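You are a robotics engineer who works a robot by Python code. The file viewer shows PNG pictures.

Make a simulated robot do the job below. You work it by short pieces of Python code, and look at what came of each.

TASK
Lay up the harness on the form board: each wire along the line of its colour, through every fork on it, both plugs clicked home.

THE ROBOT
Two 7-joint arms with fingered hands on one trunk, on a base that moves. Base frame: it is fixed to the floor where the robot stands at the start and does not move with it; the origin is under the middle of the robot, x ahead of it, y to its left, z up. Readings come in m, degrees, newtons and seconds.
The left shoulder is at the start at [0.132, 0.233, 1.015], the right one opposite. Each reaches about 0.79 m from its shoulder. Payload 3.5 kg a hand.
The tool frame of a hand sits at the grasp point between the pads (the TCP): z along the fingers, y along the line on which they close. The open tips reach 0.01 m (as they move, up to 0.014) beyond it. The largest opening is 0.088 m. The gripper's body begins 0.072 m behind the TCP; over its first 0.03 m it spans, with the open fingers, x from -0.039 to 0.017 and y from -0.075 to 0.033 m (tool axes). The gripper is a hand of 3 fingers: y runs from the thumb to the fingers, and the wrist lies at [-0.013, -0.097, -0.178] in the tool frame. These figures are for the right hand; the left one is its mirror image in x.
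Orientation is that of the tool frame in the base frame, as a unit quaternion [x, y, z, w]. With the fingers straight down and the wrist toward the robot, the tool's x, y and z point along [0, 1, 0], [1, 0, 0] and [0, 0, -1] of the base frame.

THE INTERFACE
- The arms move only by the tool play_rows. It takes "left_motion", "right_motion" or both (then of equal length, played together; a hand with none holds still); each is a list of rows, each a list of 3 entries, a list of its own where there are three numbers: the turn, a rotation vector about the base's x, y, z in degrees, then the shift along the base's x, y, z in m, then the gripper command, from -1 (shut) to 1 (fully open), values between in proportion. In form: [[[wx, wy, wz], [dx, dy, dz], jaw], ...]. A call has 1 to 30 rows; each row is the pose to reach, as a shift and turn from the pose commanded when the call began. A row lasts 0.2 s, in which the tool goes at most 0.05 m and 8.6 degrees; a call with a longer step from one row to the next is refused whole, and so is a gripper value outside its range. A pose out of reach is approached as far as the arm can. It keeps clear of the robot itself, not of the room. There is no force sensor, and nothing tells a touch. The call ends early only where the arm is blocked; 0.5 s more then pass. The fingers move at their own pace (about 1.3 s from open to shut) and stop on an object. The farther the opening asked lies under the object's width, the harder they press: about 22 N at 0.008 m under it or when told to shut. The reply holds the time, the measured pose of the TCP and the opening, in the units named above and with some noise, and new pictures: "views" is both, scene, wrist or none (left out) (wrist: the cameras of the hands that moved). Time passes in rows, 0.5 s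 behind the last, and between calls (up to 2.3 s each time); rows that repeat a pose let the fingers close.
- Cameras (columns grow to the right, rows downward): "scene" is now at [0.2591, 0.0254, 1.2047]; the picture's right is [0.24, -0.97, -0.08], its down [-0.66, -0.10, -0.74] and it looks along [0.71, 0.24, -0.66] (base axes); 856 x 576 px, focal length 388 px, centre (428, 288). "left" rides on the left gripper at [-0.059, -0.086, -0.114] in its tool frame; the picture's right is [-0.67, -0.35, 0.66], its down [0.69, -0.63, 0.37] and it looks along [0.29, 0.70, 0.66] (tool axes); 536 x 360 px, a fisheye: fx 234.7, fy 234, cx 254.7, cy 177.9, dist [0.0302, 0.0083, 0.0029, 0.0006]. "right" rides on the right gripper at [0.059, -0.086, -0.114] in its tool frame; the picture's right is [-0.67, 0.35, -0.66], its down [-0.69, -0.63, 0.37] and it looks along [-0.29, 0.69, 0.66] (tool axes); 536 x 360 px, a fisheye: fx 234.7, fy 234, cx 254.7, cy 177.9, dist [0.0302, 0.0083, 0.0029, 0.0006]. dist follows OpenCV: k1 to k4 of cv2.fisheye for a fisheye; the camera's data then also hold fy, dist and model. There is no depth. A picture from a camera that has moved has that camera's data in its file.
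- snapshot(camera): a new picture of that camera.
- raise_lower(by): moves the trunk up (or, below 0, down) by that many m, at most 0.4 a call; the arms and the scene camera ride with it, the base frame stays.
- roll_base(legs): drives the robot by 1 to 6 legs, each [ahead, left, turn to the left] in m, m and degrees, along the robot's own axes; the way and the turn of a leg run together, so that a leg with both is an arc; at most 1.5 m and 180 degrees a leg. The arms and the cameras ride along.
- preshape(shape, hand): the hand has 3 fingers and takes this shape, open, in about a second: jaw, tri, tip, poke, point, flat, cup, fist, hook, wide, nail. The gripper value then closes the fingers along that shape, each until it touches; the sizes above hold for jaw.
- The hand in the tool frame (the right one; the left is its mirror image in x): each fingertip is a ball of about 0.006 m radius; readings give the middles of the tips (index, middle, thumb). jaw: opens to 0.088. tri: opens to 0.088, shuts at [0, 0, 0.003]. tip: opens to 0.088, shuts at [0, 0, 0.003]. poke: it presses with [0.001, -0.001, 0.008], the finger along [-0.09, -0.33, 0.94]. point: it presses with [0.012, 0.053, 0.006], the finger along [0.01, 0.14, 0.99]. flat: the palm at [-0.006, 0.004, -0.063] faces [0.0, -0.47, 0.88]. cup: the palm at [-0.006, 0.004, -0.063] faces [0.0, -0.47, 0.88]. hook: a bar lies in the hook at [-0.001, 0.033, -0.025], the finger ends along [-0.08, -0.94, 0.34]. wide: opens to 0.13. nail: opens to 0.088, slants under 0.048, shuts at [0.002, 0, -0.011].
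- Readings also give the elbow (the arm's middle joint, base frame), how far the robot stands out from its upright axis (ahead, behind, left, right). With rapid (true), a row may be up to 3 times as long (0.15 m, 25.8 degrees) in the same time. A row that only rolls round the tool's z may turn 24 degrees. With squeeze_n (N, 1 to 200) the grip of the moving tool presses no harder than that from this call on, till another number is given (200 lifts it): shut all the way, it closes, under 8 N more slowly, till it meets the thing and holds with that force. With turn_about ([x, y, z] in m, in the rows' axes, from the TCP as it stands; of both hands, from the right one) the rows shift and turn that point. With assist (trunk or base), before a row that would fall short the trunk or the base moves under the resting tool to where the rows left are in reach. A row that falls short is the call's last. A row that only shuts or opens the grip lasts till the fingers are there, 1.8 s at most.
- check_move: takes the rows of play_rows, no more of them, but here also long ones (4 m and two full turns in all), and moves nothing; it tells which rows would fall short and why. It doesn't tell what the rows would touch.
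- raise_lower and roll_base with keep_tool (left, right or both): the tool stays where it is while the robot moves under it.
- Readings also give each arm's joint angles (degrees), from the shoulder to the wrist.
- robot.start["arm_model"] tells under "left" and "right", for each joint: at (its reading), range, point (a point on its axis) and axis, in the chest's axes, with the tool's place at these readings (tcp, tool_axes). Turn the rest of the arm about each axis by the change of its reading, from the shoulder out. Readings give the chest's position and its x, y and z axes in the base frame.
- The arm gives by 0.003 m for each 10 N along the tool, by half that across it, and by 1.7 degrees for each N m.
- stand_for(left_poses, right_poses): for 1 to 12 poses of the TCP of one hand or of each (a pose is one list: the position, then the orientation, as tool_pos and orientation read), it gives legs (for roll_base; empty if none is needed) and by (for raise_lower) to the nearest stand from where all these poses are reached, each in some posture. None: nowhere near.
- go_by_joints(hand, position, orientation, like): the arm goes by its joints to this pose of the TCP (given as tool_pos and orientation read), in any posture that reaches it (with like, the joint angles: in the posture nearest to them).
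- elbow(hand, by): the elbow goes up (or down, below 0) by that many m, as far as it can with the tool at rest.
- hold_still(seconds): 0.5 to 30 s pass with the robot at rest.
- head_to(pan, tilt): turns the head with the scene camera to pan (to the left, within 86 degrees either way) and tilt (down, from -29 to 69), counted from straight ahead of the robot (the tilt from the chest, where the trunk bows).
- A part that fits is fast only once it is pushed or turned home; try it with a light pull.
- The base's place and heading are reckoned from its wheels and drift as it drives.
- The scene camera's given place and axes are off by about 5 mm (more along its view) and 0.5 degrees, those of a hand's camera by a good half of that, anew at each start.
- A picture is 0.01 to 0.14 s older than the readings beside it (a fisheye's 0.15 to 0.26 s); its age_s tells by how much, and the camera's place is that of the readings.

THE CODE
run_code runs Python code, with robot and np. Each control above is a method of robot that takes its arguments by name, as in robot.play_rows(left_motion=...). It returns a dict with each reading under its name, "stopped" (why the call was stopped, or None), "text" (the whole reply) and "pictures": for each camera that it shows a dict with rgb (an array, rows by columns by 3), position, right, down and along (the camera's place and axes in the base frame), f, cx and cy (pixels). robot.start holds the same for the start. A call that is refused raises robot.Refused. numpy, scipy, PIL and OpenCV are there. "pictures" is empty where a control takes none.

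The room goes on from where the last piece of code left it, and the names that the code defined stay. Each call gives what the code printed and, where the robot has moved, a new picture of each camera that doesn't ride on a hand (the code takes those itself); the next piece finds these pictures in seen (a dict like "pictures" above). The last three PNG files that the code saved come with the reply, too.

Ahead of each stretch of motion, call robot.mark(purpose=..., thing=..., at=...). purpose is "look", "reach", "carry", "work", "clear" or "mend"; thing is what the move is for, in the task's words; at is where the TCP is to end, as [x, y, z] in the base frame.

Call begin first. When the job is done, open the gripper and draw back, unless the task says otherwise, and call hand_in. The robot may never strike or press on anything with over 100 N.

Request:
begin()

```text
The code runs in /workdir/runs/start0.
time_s: 0.0
left_tool_pos: [0.4976, 0.3043, 1.1137]
left_orientation: [0.706, 0.708, -0.001, 0.0]
left_finger_gap: 0.0874
left_shape: jaw
left_fingertips: [[-0.0048, 0.0494, 0.0018], [0.0092, 0.0497, 0.0024], [0.0004, -0.0508, 0.0009]]
left_joint angles: [109.0, 92.5, -39.4, 107.9, 137.9, -125.5, 88.4]
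left_elbow: [0.2531, 0.4905, 1.1168]
right_tool_pos: [0.5413, -0.1323, 1.0745]
right_orientation: [0.707, 0.707, -0.001, -0.001]
right_finger_gap: 0.0878
right_shape: jaw
right_fingertips: [[0.0045, 0.0484, 0.0014], [-0.0089, 0.051, 0.0038], [0.0, -0.0505, 0.0006]]
right_joint angles: [139.6, 70.8, -81.4, 107.2, -120.5, 104.0, -145.1]
right_elbow: [0.3213, -0.3988, 1.1868]
trunk travel left (down, up): [-0.1, 0.355]
robot x, y, heading: [0.0041, 0.001, -0.0]
stands out: [0.604, 0.241, 0.56, 0.462]
chest position: [0.0721, -0.0005, 1.0082]
chest axes: [[0.9448, -0.0002, -0.3276], [0.0, 1.0, -0.0006], [0.3276, 0.0006, 0.9448]]
head pan, tilt: [15.0, 23.2]
at 0 s; pictures: scene
```

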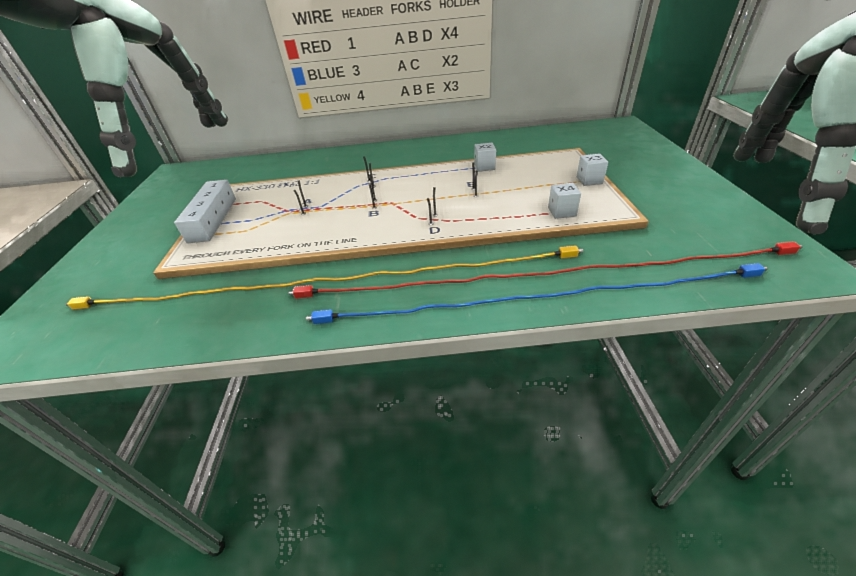

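```python
import cv2, json
from PIL import Image
print(robot.start.keys())
print(robot.start['text'])
print(json.dumps(robot.start['arm_model'],default=str)[:4000])
p=robot.start['pictures']['scene']
print({k:v for k,v in p.items() if k!='rgb'})
def crop(p,box,s,name):
    im=Image.fromarray(p['rgb'] if isinstance(p,dict) else p).crop(box)
    im=im.resize((int(im.width*s),int(im.height*s)),Image.LANCZOS); im.save(name)
crop(p,(140,120,420,300),5,'a.png')
crop(p,(400,120,680,300),5,'b.png')
crop(p,(40,220,440,350),3.5,'c.png')
```

```text
dict_keys(['stopped', 'text', 'time_s', 'left_tool_pos', 'left_orientation', 'left_finger_gap', 'left_shape', 'left_fingertips', 'left_joint angles', 'left_elbow', 'right_tool_pos', 'right_orientation', 'right_finger_gap', 'right_shape', 'right_fingertips', 'right_joint angles', 'right_elbow', 'trunk travel left (down, up)', 'robot x, y, heading', 'stands out', 'chest position', 'chest axes', 'head pan, tilt', 'pictures', 'arm_model'])
time_s: 0.0
left_tool_pos: [0.4976, 0.3043, 1.1137]
left_orientation: [0.706, 0.708, -0.001, 0.0]
left_finger_gap: 0.0874
left_shape: jaw
left_fingertips: [[-0.0048, 0.0494, 0.0018], [0.0092, 0.0497, 0.0024], [0.0004, -0.0508, 0.0009]]
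left_joint angles: [109.0, 92.5, -39.4, 107.9, 137.9, -125.5, 88.4]
left_elbow: [0.2531, 0.4905, 1.1168]
right_tool_pos: [0.5413, -0.1323, 1.0745]
right_orientation: [0.707, 0.707, -0.001, -0.001]
right_finger_gap: 0.0878
right_shape: jaw
right_fingertips: [[0.0045, 0.0484, 0.0014], [-0.0089, 0.051, 0.0038], [0.0, -0.0505, 0.0006]]
right_joint angles: [139.6, 70.8, -81.4, 107.2, -120.5, 104.0, -145.1]
right_elbow: [0.3213, -0.3988, 1.1868]
trunk travel left (down, up): [-0.1, 0.355]
robot x, y, heading: [0.0041, 0.001, -0.0]
stands out: [0.604, 0.241, 0.56, 0.462]
chest position: [0.0721, -0.0005, 1.0082]
chest axes: [[0.9448, -0.0002, -0.3276], [0.0, 1.0, -0.0006], [0.3276, 0.0006, 0.9448]]
head pan, tilt: [15.0, 23.2]
{"left": {"at": [108.96, 92.49, -39.42, 107.95, 137.92, -125.49, 88.42], "range": [[-66.0, 170.0], [-23.0, 147.0], [-147.0, 147.0], [2.0, 144.0], [-164.0, 164.0], [-164.0, 164.0], [-172.0, 172.0]], "point": [[0.0354, 0.1724, 0.0002], [0.0541, 0.232, 0.0256], [0.0756, 0.3133, 0.0586], [0.1352, 0.4905, 0.1601], [0.1664, 0.4487, 0.2407], [0.2125, 0.3154, 0.3745], [0.2582, 0.3155, 0.344]], "axis": [[0.0015, -0.9552, -0.2961], [-0.3288, -0.2801, 0.9019], [-0.2382, -0.8996, -0.3661], [0.9147, -0.0811, -0.3958], [-0.2371, 0.6855, -0.6884], [-0.8963, -0.0249, -0.4427], [-0.832, -0.0007, 0.5548]], "slides": [false, false, false, false, false, false, false], "tcp": [0.3627, 0.3028, 0.2387], "tool_axes": [[-0.001, 1.0, -0.0002], [0.9438, 0.001, 0.3306], [0.3306, 0.0001, -0.9438]]}, "right": {"at": [139.64, 70.81, -81.42, 107.2, -120.51, 104.01, -145.07], "range": [[-66.0, 170.0], [-23.0, 147.0], [-147.0, 147.0], [2.0, 144.0], [-164.0, 164.0], [-164.0, 164.0], [-172.0, 172.0]], "point": [[0.0354, -0.1736, 0.0001], [0.0482, -0.2306, 0.0336], [0.0826, -0.2881, 0.0942],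 [0.1746, -0.4, 0.2501], [0.2131, -0.3266, 0.2985], [0.2654, -0.1475, 0.3529], [0.3111, -0.1475, 0.3224]], "axis": [[-0.0011, -0.9555, 0.295], [0.7647, -0.1909, -0.6155], [0.3813, -0.6359, 0.671], [-0.8337, 0.0771, 0.5469], [0.2689, 0.9216, 0.2799], [0.1411, 0.7108, -0.6891], [0.8318, 0.0004, -0.5551]], "slides": [false, false, false, false, false, false, false], "tcp": [0.4155, -0.1347, 0.2171], "tool_axes": [[0.0004, 1.0, 0.0013], [0.9439, -0.0008, 0.3302], [0.3302, 0.0011, -0.9439]]}}
{'position': array([0.2591, 0.0254, 1.2047]), 'right': array([ 0.2441, -0.9661, -0.0841]), 'down': array([-0.6613, -0.1024, -0.7431]), 'along': array([ 0.7093,  0.237 , -0.6639]), 'f': 388.2, 'cx': 428.0, 'cy': 288.0, 'age_s': 0.044}
at 0 s; pictures: a.png, b.png, c.png
```

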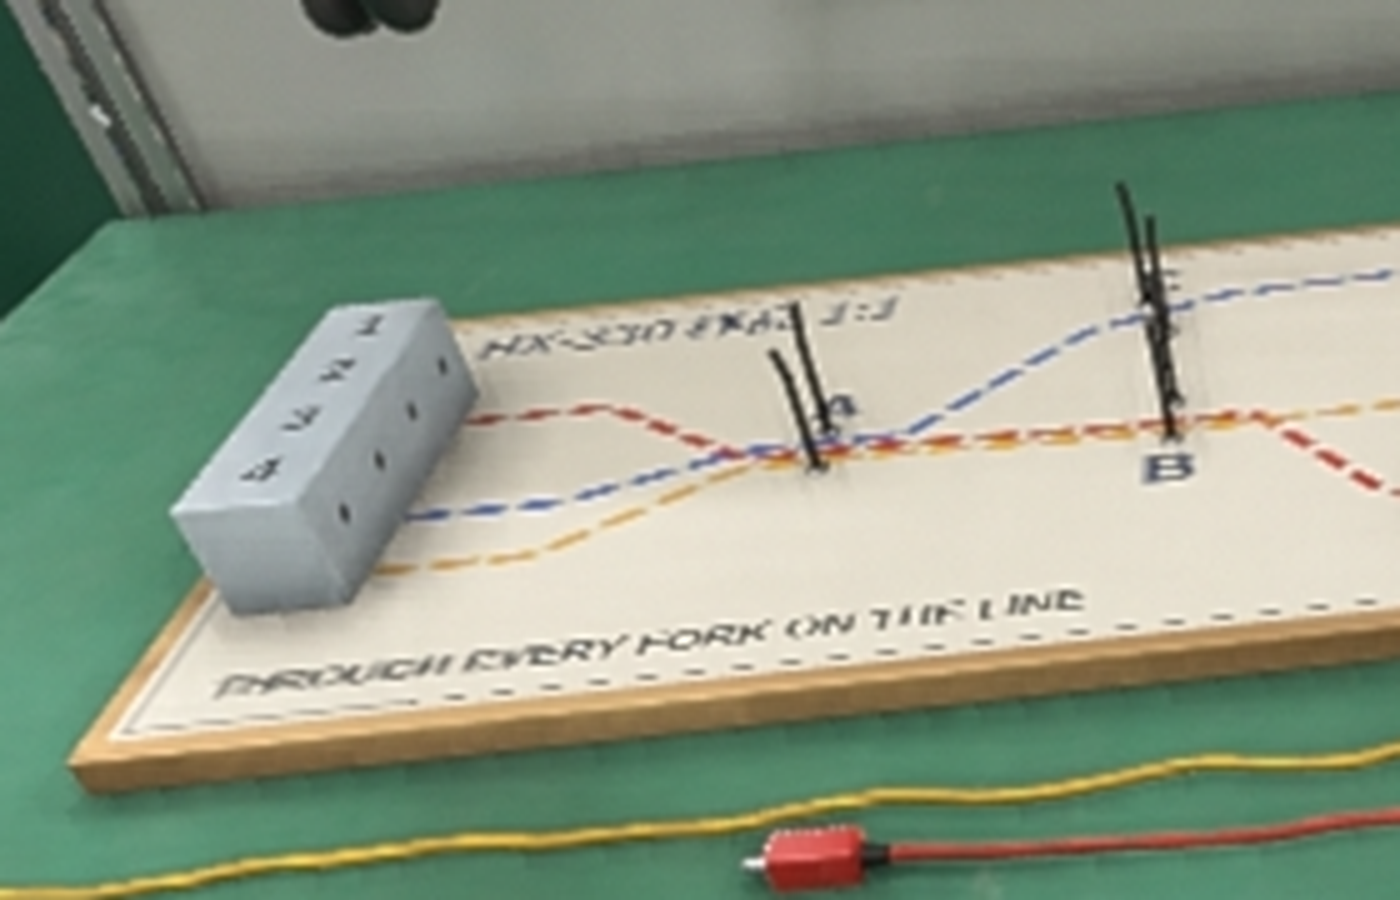

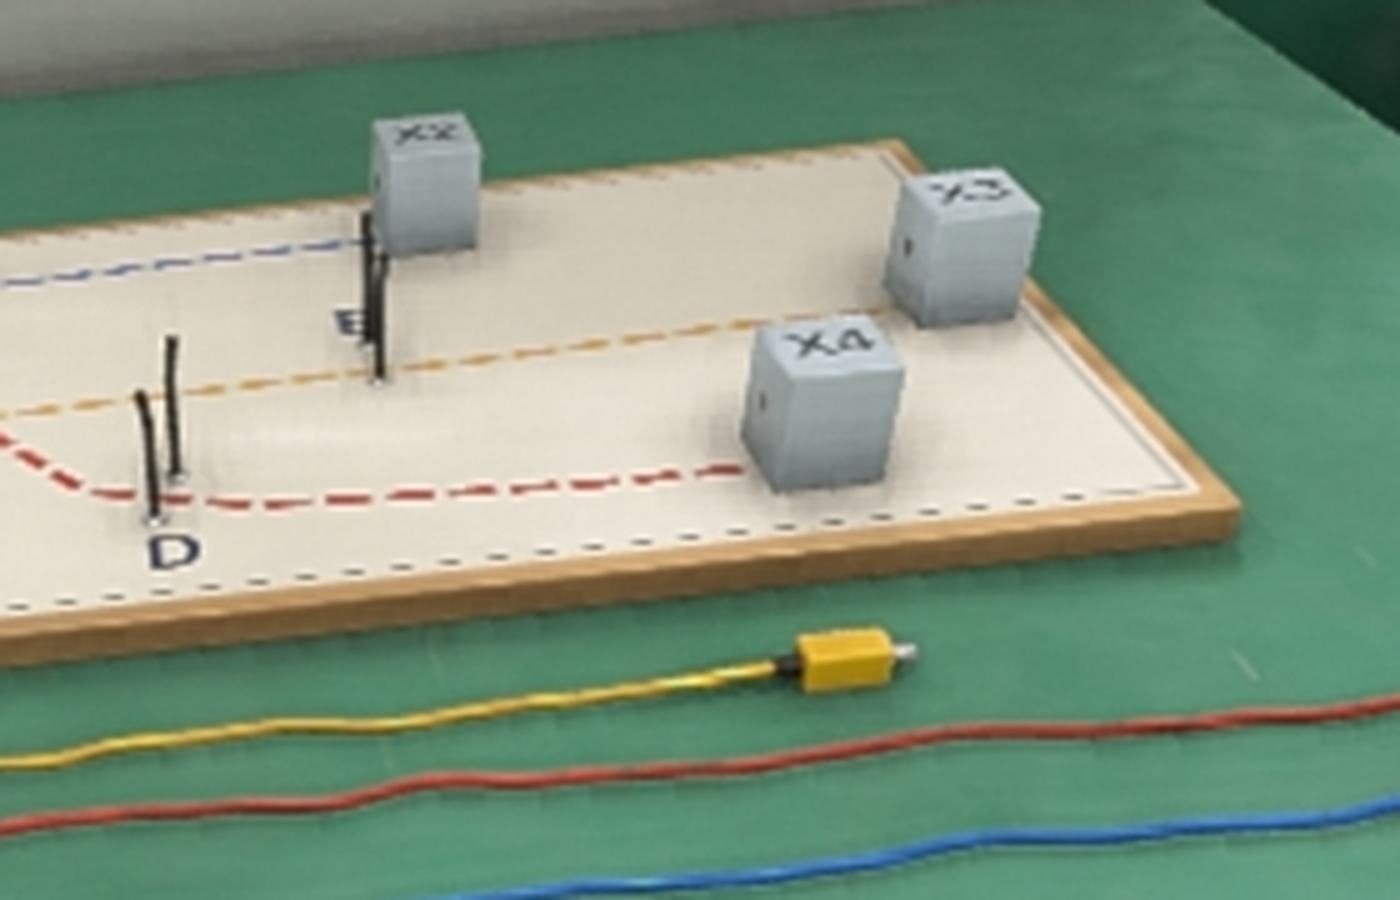

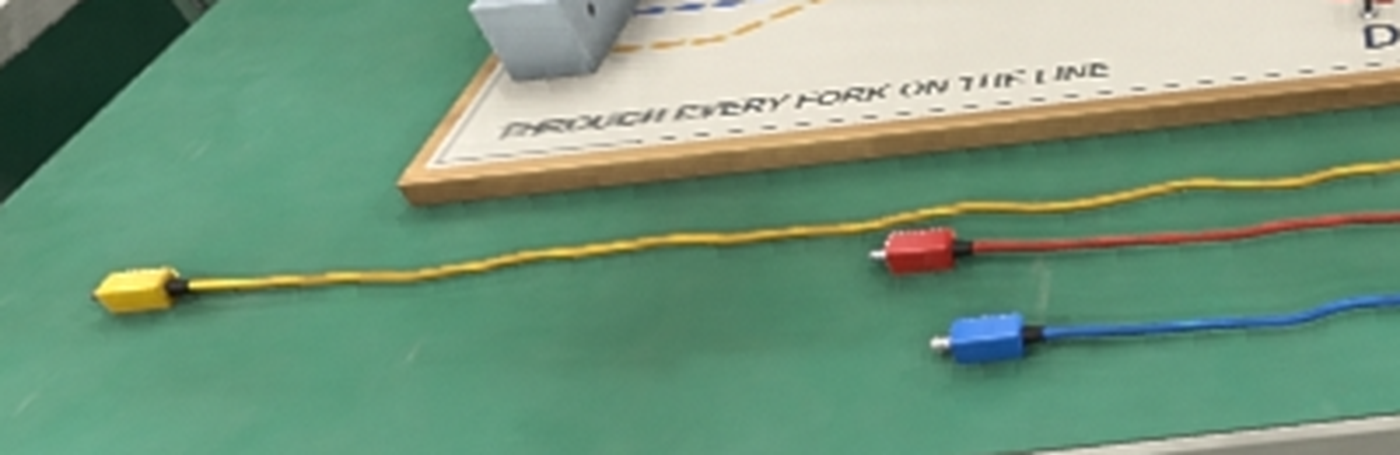

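```python
S0=robot.start['pictures']['scene']
rl=robot.snapshot(camera='left'); rr=robot.snapshot(camera='right')
print(rl['text']); 
L0=rl['pictures']['left']; R0=rr['pictures']['right']
for q in (L0,R0): print({k:v for k,v in q.items() if k!='rgb'})
crop(L0,(0,0,536,360),2.5,'a.png'); crop(R0,(0,0,536,360),2.5,'b.png')
crop(S0,(250,0,520,130),4,'c.png')
```

```text
taken
{'position': array([0.4125, 0.2456, 1.227 ]), 'right': array([-0.3478, -0.6717, -0.6541]), 'down': array([-0.6299,  0.6841, -0.3676]), 'along': array([ 0.6945,  0.2842, -0.6611]), 'f': 234.7, 'cx': 254.7, 'cy': 177.9, 'fy': 234.0, 'dist': array([0.0302, 0.0083, 0.0029, 0.0006]), 'model': 'fisheye', 'age_s': 0.254}
{'position': array([ 0.4546, -0.073 ,  1.188 ]), 'right': array([ 0.3481, -0.6696,  0.6561]), 'down': array([-0.6303, -0.6853, -0.365 ]), 'along': array([ 0.694 , -0.2864, -0.6605]), 'f': 234.7, 'cx': 254.7, 'cy': 177.9, 'fy': 234.0, 'dist': array([0.0302, 0.0083, 0.0029, 0.0006]), 'model': 'fisheye', 'age_s': 0.23}
at 0 s; pictures: a.png, b.png, c.png
```

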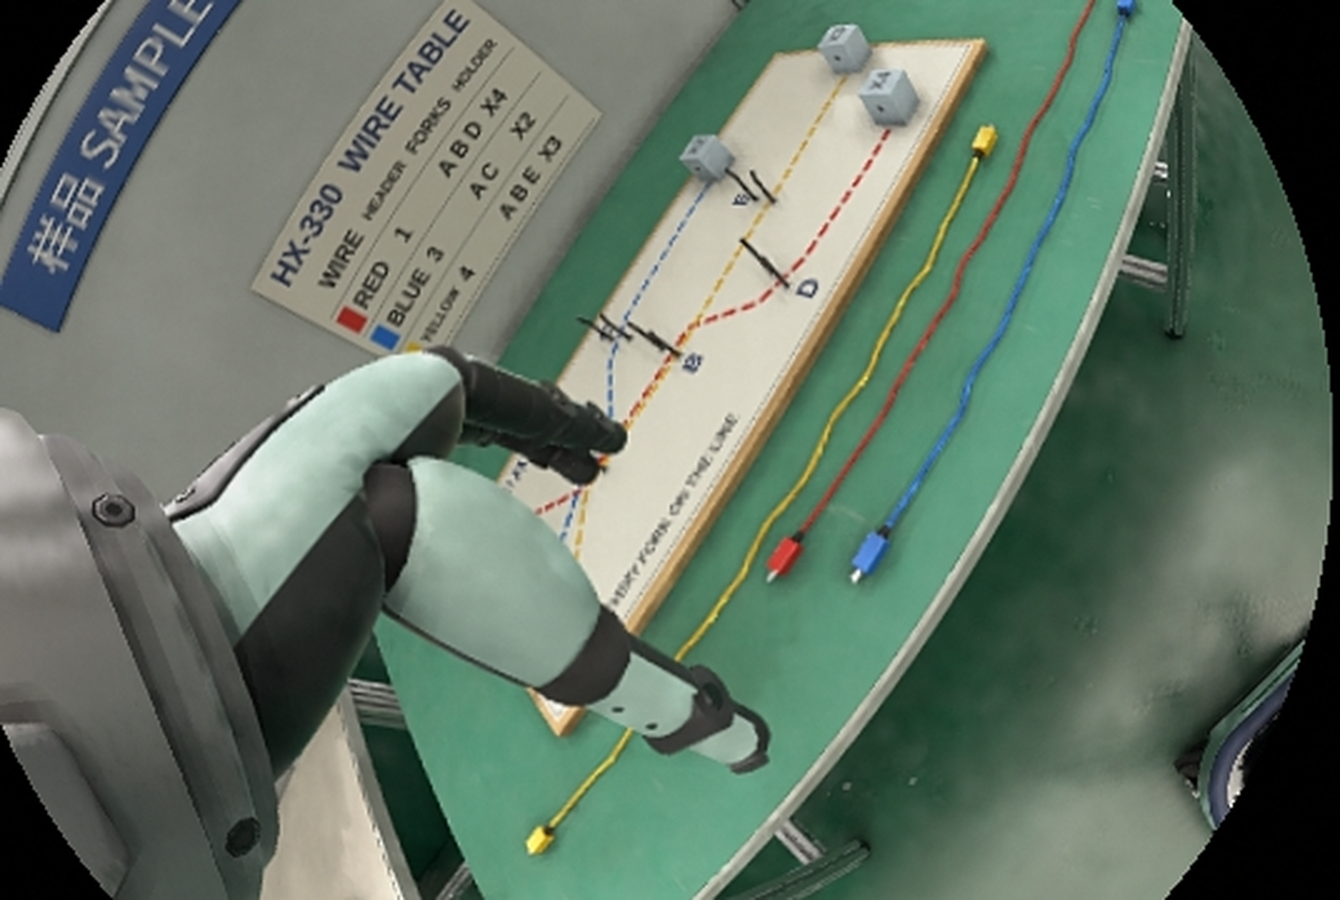

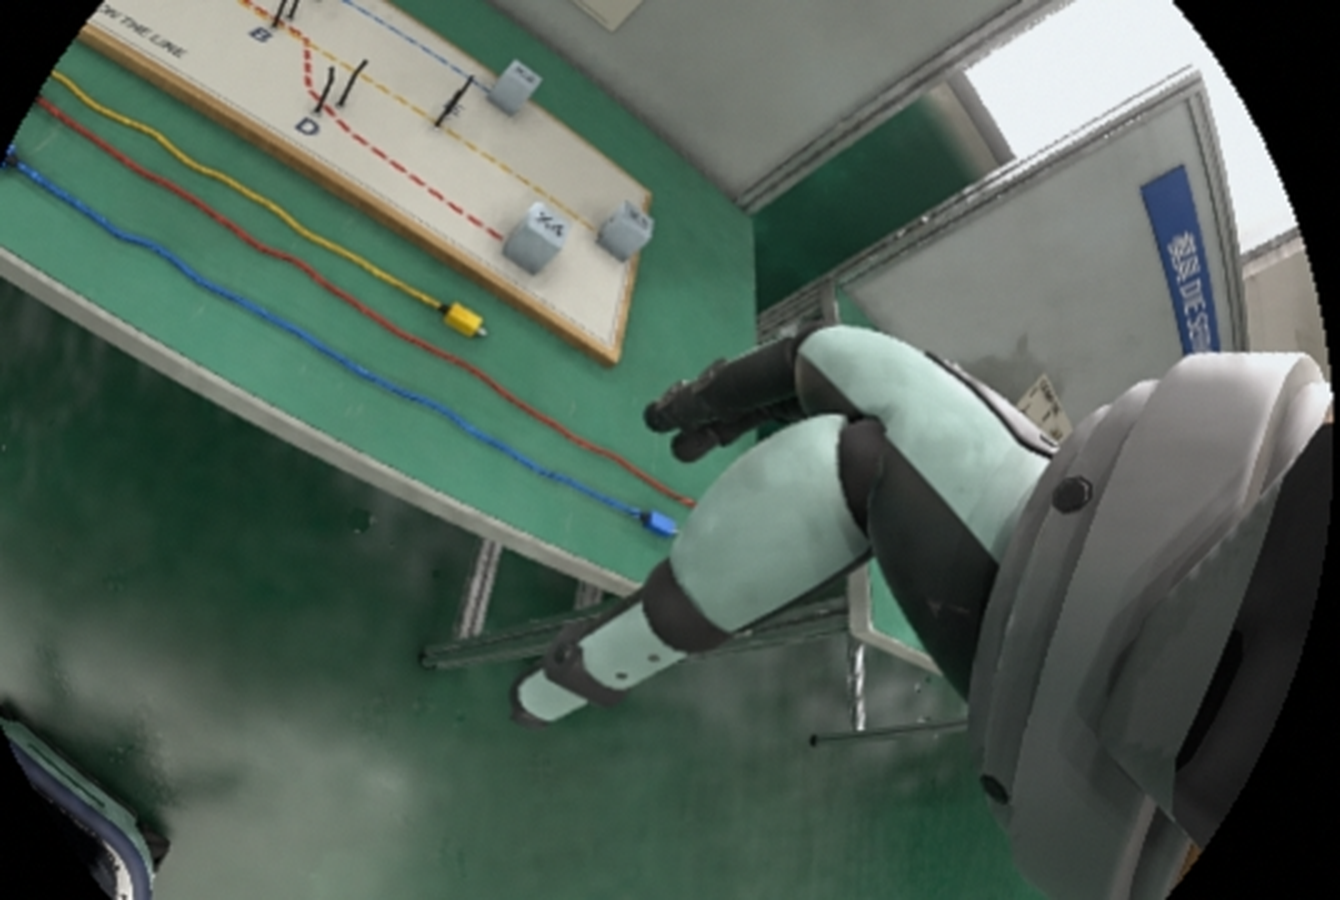

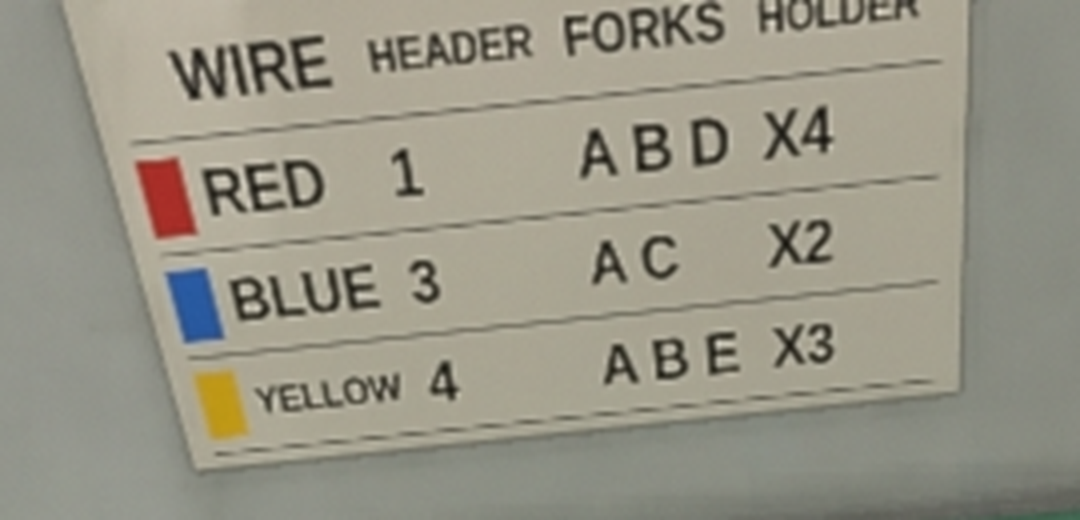

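```python
from scipy.spatial.transform import Rotation as Rot
from scipy.optimize import least_squares
np.set_printoptions(precision=4,suppress=True,linewidth=160)
def camR(p): return np.array([p['right'],p['down'],p['along']],float).T
def ray(p,u,v):
    if p.get('model')=='fisheye':
        x=(u-p['cx'])/p['f']; y=(v-p['cy'])/p['fy']; td=np.hypot(x,y); k=p['dist']; t=td
        for _ in range(20):
            t=td/(1+k[0]*t**2+k[1]*t**4+k[2]*t**6+k[3]*t**8)
        d=np.array([x/td*np.sin(t),y/td*np.sin(t),np.cos(t)]) if td>1e-9 else np.array([0,0,1.])
    else:
        d=np.array([(u-p['cx'])/p['f'],(v-p['cy'])/p['f'],1.])
    d=camR(p)@d
    return np.array(p['position'],float),d/np.linalg.norm(d)
def proj(p,X):
    X=np.atleast_2d(np.array(X,float)); c=(X-np.array(p['position']))@camR(p)
    if p.get('model')=='fisheye':
        r=np.hypot(c[:,0],c[:,1]); t=np.arctan2(r,c[:,2]); k=p['dist']
        td=t*(1+k[0]*t**2+k[1]*t**4+k[2]*t**6+k[3]*t**8)
        o=np.stack([p['cx']+p['f']*td*c[:,0]/np.maximum(r,1e-12),p['cy']+p['fy']*td*c[:,1]/np.maximum(r,1e-12)],1)
    else:
        o=np.stack([p['cx']+p['f']*c[:,0]/c[:,2],p['cy']+p['f']*c[:,1]/c[:,2]],1)
    return o if len(o)>1 else o[0]
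def onz(p,u,v,z):
    o,d=ray(p,u,v); return o+d*(z-o[2])/d[2]
def tri(obs):
    A=np.zeros((3,3));b=np.zeros(3)
    for p,u,v in obs:
        o,d=ray(p,u,v); M=np.eye(3)-np.outer(d,d); A+=M;b+=M@o
    X=np.linalg.solve(A,b)
    return X,[np.round(proj(p,X)-[u,v],1).tolist() for p,u,v in obs]
def zoom(p,box,s,name=None,grid=10,pts=None):
    rgb=p['rgb'] if isinstance(p,dict) else p
    x0,y0,x1,y1=[int(round(b)) for b in box]
    im=Image.fromarray(rgb).crop((x0,y0,x1,y1)); im=np.array(im.resize((int(im.width*s),int(im.height*s)),Image.BICUBIC))
    if grid:
        for x in range((x0//grid+1)*grid,x1,grid):
            X=int((x-x0+.5)*s); cv2.line(im,(X,0),(X,8),(255,0,255),1); cv2.putText(im,str(x),(X-12,20),0,0.4,(255,0,255),1)
        for y in range((y0//grid+1)*grid,y1,grid):
            Y=int((y-y0+.5)*s); cv2.line(im,(0,Y),(8,Y),(255,0,255),1); cv2.putText(im,str(y),(10,Y+4),0,0.4,(255,0,255),1)
    if pts is not None:
        for u,v in np.atleast_2d(pts):
            cv2.drawMarker(im,(int((u-x0+.5)*s),int((v-y0+.5)*s)),(255,0,255),cv2.MARKER_CROSS,9,1)
    if name: Image.fromarray(im).save(name)
    return im
def s5a(x,y): return (140+x/5-.5,120+y/5-.5)
def s5b(x,y): return (400+x/5-.5,120+y/5-.5)
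def h(x,y): return (x/2.5-.5,y/2.5-.5)
P={
'corner FR top':[(S0,*s5b(1241,503)),(L0,*h(986,40)),(R0,*h(617,360))],
'corner BR top':[(S0,*s5b(897,139)),(L0,*h(777,54)),(R0,*h(651,194))],
'corner FL top':[(S0,*s5a(68,765)),(L0,*h(560,737))],
'D front base':[(S0,*s5b(153,518)),(L0,*h(787,286)),(R0,*h(319,110))],
'D back base':[(S0,*s5b(176,477)),(R0,*h(342,104))],
'D back top':[(S0,*s5b(172,338)),(R0,*h(365,61)),(L0,*h(743,239))],
'D front top':[(S0,*s5b(139,392)),(R0,*h(331,68))],
'E front base':[(S0,*s5b(379,380)),(L0,*h(774,202)),(R0,*h(438,126))],
'yel R plug':[(S0,*s5b(846,660)),(L0,*h(985,140)),(R0,*h(463,320))],
'yel L plug':[(S0,40+135/3.5-.5,220+290/3.5-.5),(L0,*h(540,840))],
'red L plug':[(S0,*s5a(815,858)),(L0,*h(785,555))],
'blue L plug':[(S0,40+987/3.5-.5,220+337/3.5-.5),(L0,*h(871,553))],
'blue R plug':[(S0,751,270),(R0,*h(660,524))],
'X4 hole':[(S0,*s5b(763,401)),(L0,*h(880,107))],
'X3 hole':[(S0,*s5b(908,245)),(L0,*h(837,58))],
'X2 hole':[(S0,*s5b(377,183)),(L0,*h(697,166))],
}
for k,o in P.items(): print(k,*tri(o))
```

```text
corner FR top [ 0.8764 -0.1619  0.8386] [[1.3, -3.4], [-0.4, 0.7], [-1.3, 1.6]]
corner BR top [ 1.1796 -0.0653  0.8351] [[1.1, -3.1], [0.5, 1.2], [-0.5, 0.5]]
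corner FL top [0.6257 0.6348 0.828 ] [[-2.4, 0.7], [0.3, -1.4]]
D front base [0.8339 0.1987 0.832 ] [[0.3, -2.5], [0.0, 0.8], [-0.6, 1.3]]
D back base [0.8698 0.2013 0.8252] [[-0.8, -1.6], [-0.3, 1.3]]
D back top [0.864  0.1957 0.8858] [[-0.2, -1.9], [0.0, 0.7], [0.5, 0.8]]
D front top [0.825  0.1984 0.8844] [[-0.5, -1.1], [-0.2, 0.9]]
E front base [0.9429 0.1339 0.8316] [[0.5, -2.7], [0.1, 0.9], [-0.6, 1.1]]
yel R plug [ 0.786  -0.0388  0.8274] [[1.1, -2.7], [-0.1, 1.1], [-0.7, 1.1]]
yel L plug [0.5438 0.7086 0.8257] [[-2.5, 0.4], [0.5, -1.1]]
red L plug [0.6325 0.3545 0.8196] [[-0.6, 0.5], [-0.1, -0.6]]
blue L plug [0.5846 0.2983 0.8229] [[-1.0, 0.8], [-0.1, -1.0]]
blue R plug [ 0.8132 -0.3052  0.7937] [[0.2, 0.0], [-0.1, -0.1]]
X4 hole [ 0.8883 -0.0087  0.8595] [[1.3, -2.5], [0.7, 1.6]]
X3 hole [ 1.0155 -0.0602  0.8589] [[1.2, -2.6], [0.7, 1.5]]
X2 hole [1.0671 0.1528 0.8582] [[1.2, -3.1], [1.0, 1.9]]
at 0 s; pictures: none, as the robot has not moved
```

```python
zb=0.835; zt=0.820
FL=onz(S0,*s5a(68,765),zb); FR=onz(S0,*s5b(1241,503),zb); BR=onz(S0,*s5b(897,139),zb)
e=(FL-FR); print(np.linalg.norm(e),np.linalg.norm(BR-FR)); e/=np.linalg.norm(e); n=np.array([e[1],-e[0],0]); O=(FL+FR)/2
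print('yaw',np.degrees(np.arctan2(n[1],n[0])),O, (BR-FR)@e)
def B(X): return np.array([(X-O)@n,(X-O)@e,X[2]])
for k,(uv,z) in {
 'table edge L':((0,385),zt),'table edge M':((428,337),zt),'table edge R':((850,296),zt),'table back L':((162,165),zt),'table back R':((633,116),zt),
 'yelL':((79,303),zt+.008),'yelR':((569,252),zt+.008),'redL':((302,291),zt+.008),'redR':((788,248),zt+.008),'bluL':((322,316),zt+.008),'bluR':((751,270),zt+.008),
 'h1':(s5a(443,366),zb+.028),'h2':(s5a(412,411),zb+.028),'h3':(s5a(379,460),zb+.028),'h4':(s5a(345,513),zb+.028),
 'Af':(s5a(817,466),zb),'Ab':(s5a(827,430),zb),'Bf':(s5a(1170,436),zb),'Bb':(s5a(1176,402),zb),'Cf':(s5a(1168,325),zb),'Cb':(s5a(1150,298),zb),
 'Df':(s5b(153,518),zb),'Db':(s5b(176,477),zb),'Ef':(s5b(379,380),zb),'Eb':(s5b(370,342),zb),
 'X2':(s5b(377,183),zb+.028),'X3':(s5b(908,245),zb+.028),'X4':(s5b(763,401),zb+.028),
 'legL foot':((218,548),0.0),'legR foot':((660,502),0.0),
 }.items(): print(k,B(onz(S0,*uv,z)))
print('robot',B(np.zeros(3)))
```

```text
0.8198685006835493 0.30693305268595167
yaw 17.768937940260404 [0.7463 0.2302 0.835 ] 0.004326840790059536
table edge L [-0.1954  0.5289  0.82  ]
table edge M [-0.1892 -0.035   0.82  ]
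table edge R [-0.1938 -0.5804  0.82  ]
table back L [0.5109 0.6359 0.82  ]
table back R [ 0.4962 -0.6169  0.82  ]
yelL [-0.0513  0.5076  0.828 ]
yelR [-0.0529 -0.2642  0.828 ]
redL [-0.079   0.1488  0.828 ]
redR [-0.0973 -0.5694  0.828 ]
bluL [-0.1375  0.11    0.828 ]
bluR [-0.1352 -0.4897  0.828 ]
h1 [0.2083 0.3402 0.863 ]
h2 [0.1718 0.3405 0.863 ]
h3 [0.1348 0.3404 0.863 ]
h4 [0.0976 0.3397 0.863 ]
Af [0.146  0.1859 0.835 ]
Ab [0.1739 0.1869 0.835 ]
Bf [0.14   0.0482 0.835 ]
Bb [0.1663 0.0469 0.835 ]
Cf [0.2334 0.053  0.835 ]
Cb [0.2606 0.062  0.835 ]
Df [ 0.0608 -0.0557  0.835 ]
Db [ 0.0865 -0.0658  0.835 ]
Ef [ 0.1412 -0.1481  0.835 ]
Eb [ 0.172  -0.1493  0.835 ]
X2 [ 0.2556 -0.165   0.863 ]
X3 [ 0.1497 -0.3492  0.863 ]
X4 [ 0.0487 -0.2641  0.863 ]
legL foot [-0.1607  0.6197 -0.    ]
legR foot [-0.1554 -0.612   0.    ]
robot [-0.781   0.0085  0.    ]
at 0 s; pictures: none, as the robot has not moved
```

```python
yaw0=np.arctan2(n[1],n[0])
RD=np.array([[0,1,0],[1,0,0],[0,0,-1.]]).T
def Rz(d): return Rot.from_euler('z',d,degrees=True).as_matrix()
def pose_b(w,u,z):
    X=O+n*w+e*u; X[2]=z
    return list(X)+list(Rot.from_matrix(Rz(np.degrees(yaw0))@RD).as_quat())
LP=[(-0.051,0.508,0.83),(-0.079,0.149,0.83),(-0.1375,0.11,0.83),(0.208,0.325,0.863),(0.098,0.325,0.863),(0.16,0.34,1.05)]
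RP=[(-0.053,-0.264,0.83),(-0.097,-0.569,0.83),(-0.135,-0.49,0.83),(0.256,-0.15,0.863),(0.15,-0.335,0.863),(0.049,-0.25,0.863),(0.16,-0.35,1.05),(0.36,-0.15,0.98)]
for rp in (RP,RP[:-1]):
    r=robot.stand_for(left_poses=[pose_b(*a) for a in LP],right_poses=[pose_b(*a) for a in rp]); print(r['text'] if r else r)
AM=robot.start['arm_model']
def fk(side,q,full=False):
    m=AM[side]; R=np.eye(3); t=np.zeros(3); pts=[]
    for i in range(7):
        a=np.array(m['axis'][i]); a=a/np.linalg.norm(a); p=np.array(m['point'][i])
        pts.append(R@p+t)
        Ri=Rot.from_rotvec(a*np.radians(q[i]-m['at'][i])).as_matrix()
        t=R@(p-Ri@p)+t; R=R@Ri
    X=R@np.array(m['tcp'])+t; T=R@np.array(m['tool_axes']).T
    return (X,T,np.array(pts)) if full else (X,T)
for s in ('left','right'):
    X,T,pts=fk(s,AM[s]['at'],True); print(s,np.linalg.norm(pts[3]-pts[1]),np.linalg.norm(pts[5]-pts[3]),(pts-X)@T)
```

```text
legs: [[0.375, 0.15, 0.0], [0.0, 0.0, 30.0]]
by: 0.2
legs: [[0.3, 0.15, 0.0], [0.0, 0.0, 15.0]]
by: 0.1
left 0.3024726599215208 0.2874067848885965 [[-0.13   -0.3879  0.1169]
 [-0.0704 -0.3618  0.0991]
 [ 0.0108 -0.3305  0.0751]
 [ 0.1879 -0.2405 -0.001 ]
 [ 0.1461 -0.1845 -0.0668]
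 [ 0.0127 -0.0969 -0.1778]
 [ 0.0128 -0.0638 -0.1339]]
right 0.30256498475534144 0.2873477509917209 [[-0.0393 -0.4304  0.0793]
 [-0.0963 -0.4072  0.0518]
 [-0.1537 -0.3547  0.0059]
 [-0.2654 -0.2163 -0.111 ]
 [-0.1919 -0.164  -0.1439]
 [-0.0127 -0.0968 -0.1778]
 [-0.0127 -0.0638 -0.1339]]
at 0 s; pictures: scene
```

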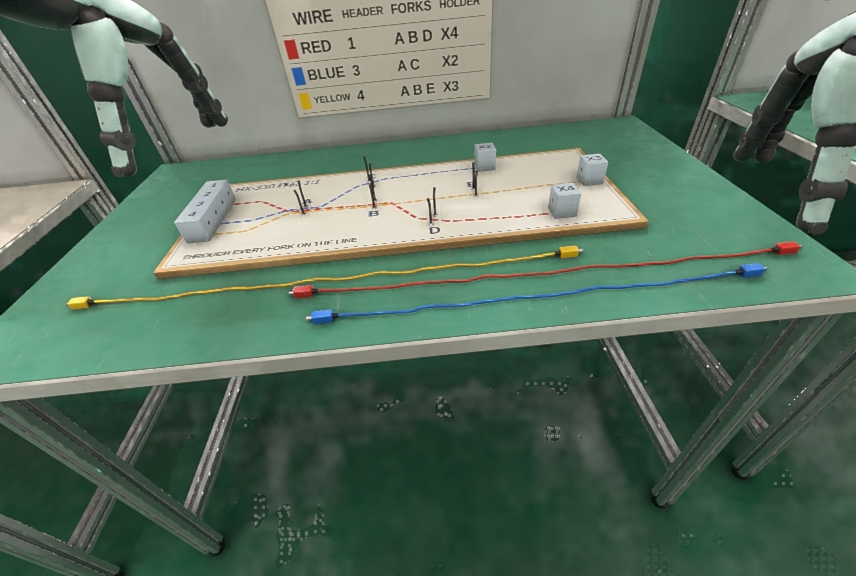

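```python
def ik(side,X,T,q0,wreg=1e-3):
    m=AM[side]; lo=np.array(m['range'])[:,0]+1; hi=np.array(m['range'])[:,1]-1; q0=np.clip(q0,lo+.1,hi-.1)
    def f(q):
        x,t=fk(side,q); return np.r_[(x-X),0.2*Rot.from_matrix(t@T.T).as_rotvec(),wreg*np.radians(q-q0)]
    s=least_squares(f,q0,bounds=(lo,hi),x_scale=50,max_nfev=60); return s.x,np.linalg.norm(s.fun[:6])
CP=np.array(robot.start['chest position']); CA=np.array(robot.start['chest axes']).T
for w0,dz in ((-0.50,0.0),(-0.50,0.1),(-0.47,0.1),(-0.47,0.18)):
    print('stand',w0,dz)
    for side,PP in (('left',LP),('right',RP)):
        for a in PP:
            X=CA.T@(np.array([a[0]-w0,a[1]+0.0,a[2]])-CP-[0,0,dz]); T=CA.T@RD
            q,err=ik(side,X,T,np.array(AM[side]['at']))
            el=CP+[0,0,dz]+CA@fk(side,q,True)[2][3]
            print(' ',side,a,np.round(q),round(err,4),np.round(el,2))
```

```text
stand -0.5 0.0
  left (-0.051, 0.508, 0.83) [  98.  128. -100.  115.  106.  -38.   19.] 0.0 [0.08 0.52 1.1 ]
  left (-0.079, 0.149, 0.83) [  63.   49.  -32.  143.  121. -163.  149.] 0.0218 [0.34 0.4  0.87]
  left (-0.1375, 0.11, 0.83) [  90.   47.  -59.  143.  129. -155.  171.] 0.0485 [0.41 0.35 0.97]
  left (0.208, 0.325, 0.863) [ 83.  67. -49.  78.  89. -79.  52.] 0.0 [0.35 0.44 0.99]
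  left (0.098, 0.325, 0.863) [ 71.  86. -44. 109.  91. -78.  68.] 0.0 [0.27 0.5  1.02]
  left (0.16, 0.34, 1.05) [ 101.   73.  -42.   76.  109. -109.   59.] 0.0 [0.34 0.44 1.07]
  right (-0.053, -0.264, 0.83) [ 153.   96. -146.  143. -144.   61. -110.] 0.0086 [ 0.22 -0.49  1.14]
  right (-0.097, -0.569, 0.83) [  68.  135.  -85.  118.  -90.   18. -171.] 0.0326 [ 0.07 -0.49  1.16]
  right (-0.135, -0.49, 0.83) [  72.  143.  -87.  132.  -90.   19. -171.] 0.0092 [ 0.03 -0.47  1.17]
  right (0.256, -0.15, 0.863) [ 110.   46.  -84.   62. -125.   69. -152.] 0.0 [ 0.42 -0.32  1.05]
  right (0.15, -0.335, 0.863) [ 106.   84.  -89.   96. -118.   60. -153.] 0.0 [ 0.3  -0.48  1.08]
  right (0.049, -0.25, 0.863) [ 112.   89.  -91.  125. -134.   72. -129.] 0.0 [ 0.28 -0.48  1.1 ]
  right (0.16, -0.35, 1.05) [ 153.   78. -127.   80.  -90.   66. -171.] 0.0112 [ 0.28 -0.43  1.2 ]
  right (0.36, -0.15, 0.98) [ 123.   30. -105.   22.  -91.   60. -171.] 0.0475 [ 0.42 -0.22  1.09]
stand -0.5 0.1
  left (-0.051, 0.508, 0.83) [ 70. 117. -92. 112.  78. -13.  34.] 0.0 [0.14 0.52 1.2 ]
  left (-0.079, 0.149, 0.83) [  24.   12.  -18.  143.   50. -142.   81.] 0.0007 [0.17 0.28 0.8 ]
  left (-0.1375, 0.11, 0.83) [   4.  -22.  -28.  143.    2. -121.   39.] 0.021 [0.06 0.11 0.83]
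  left (0.208, 0.325, 0.863) [ 75.  64. -53.  76.  79. -66.  51.] 0.0 [0.34 0.44 1.05]
  left (0.098, 0.325, 0.863) [ 62.  81. -48. 108.  74. -67.  69.] 0.0 [0.27 0.5  1.08]
  left (0.16, 0.34, 1.05) [ 86.  77. -42.  87. 101. -93.  58.] 0.0 [0.32 0.47 1.13]
  right (-0.053, -0.264, 0.83) [  53.   90.  -54.  140. -163.   74. -120.] 0.0085 [ 0.23 -0.52  1.1 ]
  right (-0.097, -0.569, 0.83) [  72.  123. -102.  110.  -90.    5. -171.] 0.0149 [ 0.11 -0.52  1.21]
  right (-0.135, -0.49, 0.83) [ 116.  138. -134.  125. -120.   27. -166.] 0.0 [ 0.02 -0.51  1.16]
  right (0.256, -0.15, 0.863) [ 100.   42.  -85.   60. -129.   60. -144.] 0.0 [ 0.42 -0.32  1.1 ]
  right (0.15, -0.335, 0.863) [  95.   80.  -90.   94. -127.   48. -140.] 0.0 [ 0.31 -0.47  1.14]
  right (0.049, -0.25, 0.863) [  97.   83.  -92.  123. -151.   65. -116.] 0.0 [ 0.3  -0.48  1.15]
  right (0.16, -0.35, 1.05) [ 114.   85.  -85.   87. -112.   71. -168.] 0.0 [ 0.3  -0.47  1.2 ]
  right (0.36, -0.15, 0.98) [ 114.   26. -102.   19.  -91.   54. -171.] 0.0365 [ 0.43 -0.21  1.14]
stand -0.47 0.1
  left (-0.051, 0.508, 0.83) [  78.  121. -103.  116.   72.  -11.   36.] 0.0 [0.11 0.52 1.21]
  left (-0.079, 0.149, 0.83) [  13.  -22.  -12.  143.   15. -126.   35.] 0.0194 [0.1  0.12 0.82]
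  left (-0.1375, 0.11, 0.83) [  65.   40.  -71.  143.   99. -163.  171.] 0.0484 [0.35 0.35 0.94]
  left (0.208, 0.325, 0.863) [ 71.  69. -51.  86.  78. -67.  57.] 0.0 [0.32 0.46 1.06]
  left (0.098, 0.325, 0.863) [ 59.  86. -49. 115.  72. -65.  74.] 0.0 [0.25 0.51 1.09]
  left (0.16, 0.34, 1.05) [ 83.  82. -40.  95. 103. -93.  62.] 0.0 [0.3  0.49 1.14]
  right (-0.053, -0.264, 0.83) [  30.   87.  -31.  143. -163.   78. -129.] 0.0159 [ 0.19 -0.53  1.07]
  right (-0.097, -0.569, 0.83) [  70.  126. -104.  114.  -90.    1. -171.] 0.0159 [ 0.09 -0.51  1.22]
  right (-0.135, -0.49, 0.83) [ 110.  143. -132.  128. -117.   24. -171.] 0.0 [-0.   -0.5   1.17]
  right (0.256, -0.15, 0.863) [ 100.   48.  -86.   72. -135.   62. -137.] 0.0 [ 0.41 -0.34  1.11]
  right (0.15, -0.335, 0.863) [  95.   84.  -92.  102. -131.   48. -135.] 0.0 [ 0.3  -0.49  1.15]
  right (0.049, -0.25, 0.863) [  97.   86.  -94.  130. -155.   67. -113.] 0.0 [ 0.29 -0.49  1.16]
  right (0.16, -0.35, 1.05) [ 116.   90.  -88.   96. -112.   71. -164.] 0.0 [ 0.27 -0.48  1.21]
  right (0.36, -0.15, 0.98) [ 116.   28. -104.   24.  -91.   58. -171.] 0.0158 [ 0.43 -0.22  1.15]
stand -0.47 0.18
  left (-0.051, 0.508, 0.83) [ 33. 109. -69. 109. -13. -10. 122.] 0.0002 [0.16 0.53 1.25]
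  left (-0.079, 0.149, 0.83) [  54.   58.  -74.  141.   45. -110.  129.] 0.0 [0.29 0.45 1.04]
  left (-0.1375, 0.11, 0.83) [   8.   21.  -43.  143.   18. -117.   83.] 0.0004 [0.07 0.33 0.89]
  left (0.208, 0.325, 0.863) [ 66.  64. -55.  80.  69. -56.  55.] 0.0 [0.32 0.45 1.1 ]
  left (0.098, 0.325, 0.863) [ 52.  78. -51. 109.  59. -59.  75.] 0.0 [0.25 0.5  1.12]
  left (0.16, 0.34, 1.05) [ 74.  82. -44.  99.  92. -80.  61.] 0.0 [0.29 0.49 1.19]
  right (-0.053, -0.264, 0.83) [  27.   80.  -37.  133. -163.   66. -131.] 0.0357 [ 0.18 -0.53  1.11]
  right (-0.097, -0.569, 0.83) [  95.  113. -139.  101. -105.  -12. -151.] 0.0 [ 0.14 -0.53  1.26]
  right (-0.135, -0.49, 0.83) [ 108.  126. -146.  120. -163.   10. -113.] 0.0166 [ 0.08 -0.53  1.25]
  right (0.256, -0.15, 0.863) [  92.   42.  -86.   66. -139.   55. -132.] 0.0 [ 0.41 -0.33  1.14]
  right (0.15, -0.335, 0.863) [  83.   78.  -89.   97. -141.   42. -126.] 0.0 [ 0.31 -0.48  1.18]
  right (0.049, -0.25, 0.863) [  80.   79.  -87.  122. -163.   64. -111.] 0.0078 [ 0.3  -0.49  1.18]
  right (0.16, -0.35, 1.05) [ 108.   89.  -91.  100. -116.   59. -153.] 0.0 [ 0.28 -0.49  1.27]
  right (0.36, -0.15, 0.98) [ 108.   24. -101.   18.  -92.   51. -171.] 0.0139 [ 0.43 -0.21  1.18]
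at 0 s; pictures: none, as the robot has not moved
```

```python
robot.mark(purpose='reach',thing='form board and wires',at=[0.70,0.12,1.22])
r=robot.roll_base(legs=[[0.276,0.035,17.8]]); print(r['text']); S1=r['pictures']['scene']
r=robot.raise_lower(by=0.13); print(r['text'])
```

```text
time_s: 2.5
left_tool_pos: [0.6477, 0.5168, 1.1115]
left_orientation: [0.59, 0.807, -0.002, 0.0]
left_finger_gap: 0.0874
left_shape: jaw
left_fingertips: [[-0.0048, 0.0494, 0.0018], [0.0092, 0.0497, 0.0024], [0.0004, -0.0508, 0.0009]]
left_joint angles: [109.1, 92.4, -39.5, 107.8, 138.0, -125.6, 88.5]
left_elbow: [0.3548, 0.6226, 1.1179]
right_tool_pos: [0.8211, 0.113, 1.0744]
right_orientation: [0.59, 0.807, -0.003, -0.001]
right_finger_gap: 0.0878
right_shape: jaw
right_fingertips: [[0.0045, 0.0484, 0.0014], [-0.0089, 0.051, 0.0038], [0.0, -0.0505, 0.0006]]
right_joint angles: [139.6, 70.8, -81.5, 107.1, -120.5, 104.0, -145.2]
right_elbow: [0.6912, -0.2063, 1.1859]
trunk travel left (down, up): [-0.1, 0.355]
robot x, y, heading: [0.2654, 0.0741, 17.9]
stands out: [0.606, 0.246, 0.56, 0.462]
chest position: [0.3343, 0.0994, 1.0101]
chest axes: [[0.8998, 0.2869, -0.3288], [-0.3041, 0.9527, -0.0008], [0.313, 0.1007, 0.9444]]
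head pan, tilt: [15.0, 23.2]
time_s: 4.6
left_tool_pos: [0.6483, 0.5177, 1.24]
left_orientation: [0.589, 0.808, -0.005, -0.001]
left_finger_gap: 0.0874
left_shape: jaw
left_fingertips: [[-0.0048, 0.0494, 0.0018], [0.0092, 0.0497, 0.0024], [0.0004, -0.0508, 0.0009]]
left_joint angles: [102.2, 85.3, -52.2, 99.9, 126.9, -112.6, 77.3]
left_elbow: [0.3272, 0.5949, 1.2701]
right_tool_pos: [0.8226, 0.1136, 1.2018]
right_orientation: [0.59, 0.807, -0.002, 0.0]
right_finger_gap: 0.0878
right_shape: jaw
right_fingertips: [[0.0045, 0.0484, 0.0014], [-0.0089, 0.051, 0.0038], [0.0, -0.0505, 0.0006]]
right_joint angles: [125.7, 63.4, -85.7, 96.7, -117.9, 93.9, -146.4]
right_elbow: [0.6473, -0.2011, 1.3323]
trunk travel left (down, up): [-0.23, 0.225]
robot x, y, heading: [0.2653, 0.074, 17.9]
stands out: [0.607, 0.246, 0.546, 0.448]
chest position: [0.2798, 0.0821, 1.1497]
chest axes: [[0.9432, 0.3008, -0.1413], [-0.3039, 0.9527, -0.0006], [0.1344, 0.0435, 0.99]]
head pan, tilt: [15.0, 23.3]
at 5 s; pictures: scene
```

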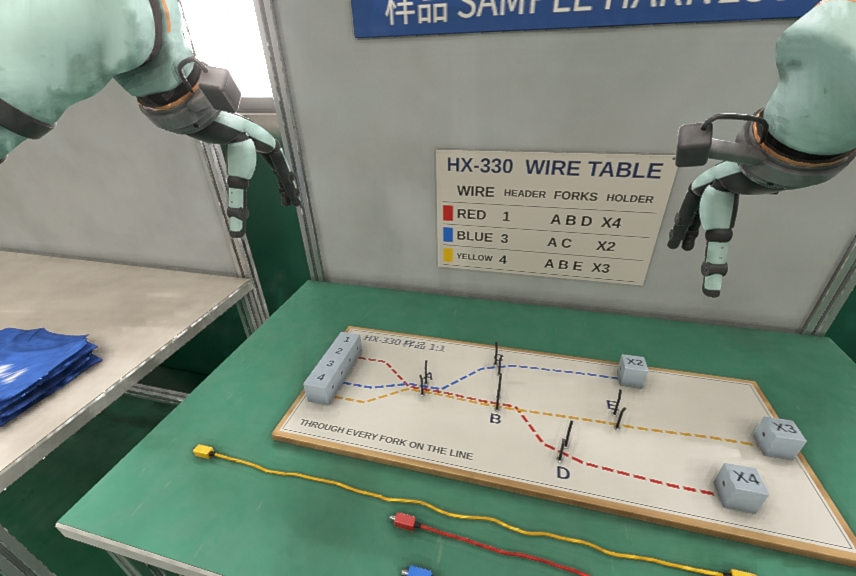

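```python
S2=seen['scene']
robot.mark(purpose='look',thing='form board and wires',at=[0.82,0.11,1.2])
r=robot.head_to(pan=0,tilt=46); print(r['text']); S3=r['pictures']['scene']; RS=r
print({k:v for k,v in S3.items() if k!='rgb'})
L3=robot.snapshot(camera='left')['pictures']['left']; R3=robot.snapshot(camera='right')['pictures']['right']
crop(L3,(0,0,536,360),2.5,'a.png'); crop(R3,(0,0,536,360),2.5,'b.png')
```

```text
time_s: 5.9
left_tool_pos: [0.6471, 0.5172, 1.242]
left_orientation: [0.589, 0.808, -0.003, 0.0]
left_finger_gap: 0.0874
left_shape: jaw
left_fingertips: [[-0.0048, 0.0494, 0.0018], [0.0092, 0.0497, 0.0024], [0.0004, -0.0508, 0.0009]]
left_joint angles: [102.3, 85.4, -52.1, 100.0, 127.0, -112.7, 77.4]
left_elbow: [0.3245, 0.5982, 1.2724]
right_tool_pos: [0.8205, 0.1129, 1.2035]
right_orientation: [0.591, 0.807, -0.001, 0.001]
right_finger_gap: 0.0878
right_shape: jaw
right_fingertips: [[0.0045, 0.0484, 0.0014], [-0.0089, 0.051, 0.0038], [0.0, -0.0505, 0.0006]]
right_joint angles: [125.8, 63.5, -85.6, 96.8, -118.0, 93.9, -146.3]
right_elbow: [0.6433, -0.2003, 1.3351]
trunk travel left (down, up): [-0.23, 0.225]
robot x, y, heading: [0.2653, 0.074, 17.9]
stands out: [0.605, 0.246, 0.546, 0.448]
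chest position: [0.2783, 0.0818, 1.1505]
chest axes: [[0.9433, 0.3008, -0.1403], [-0.3039, 0.9527, -0.0006], [0.1335, 0.0432, 0.9901]]
head pan, tilt: [0.0, 46.0]
{'position': array([0.4037, 0.1215, 1.344 ]), 'right': array([ 0.3041, -0.9526,  0.0006]), 'down': array([-0.7717, -0.2467, -0.5862]), 'along': array([ 0.5586,  0.1778, -0.8102]), 'f': 388.2, 'cx': 428.0, 'cy': 288.0, 'age_s': 0.027}
at 6 s; pictures: scene, a.png, b.png
```

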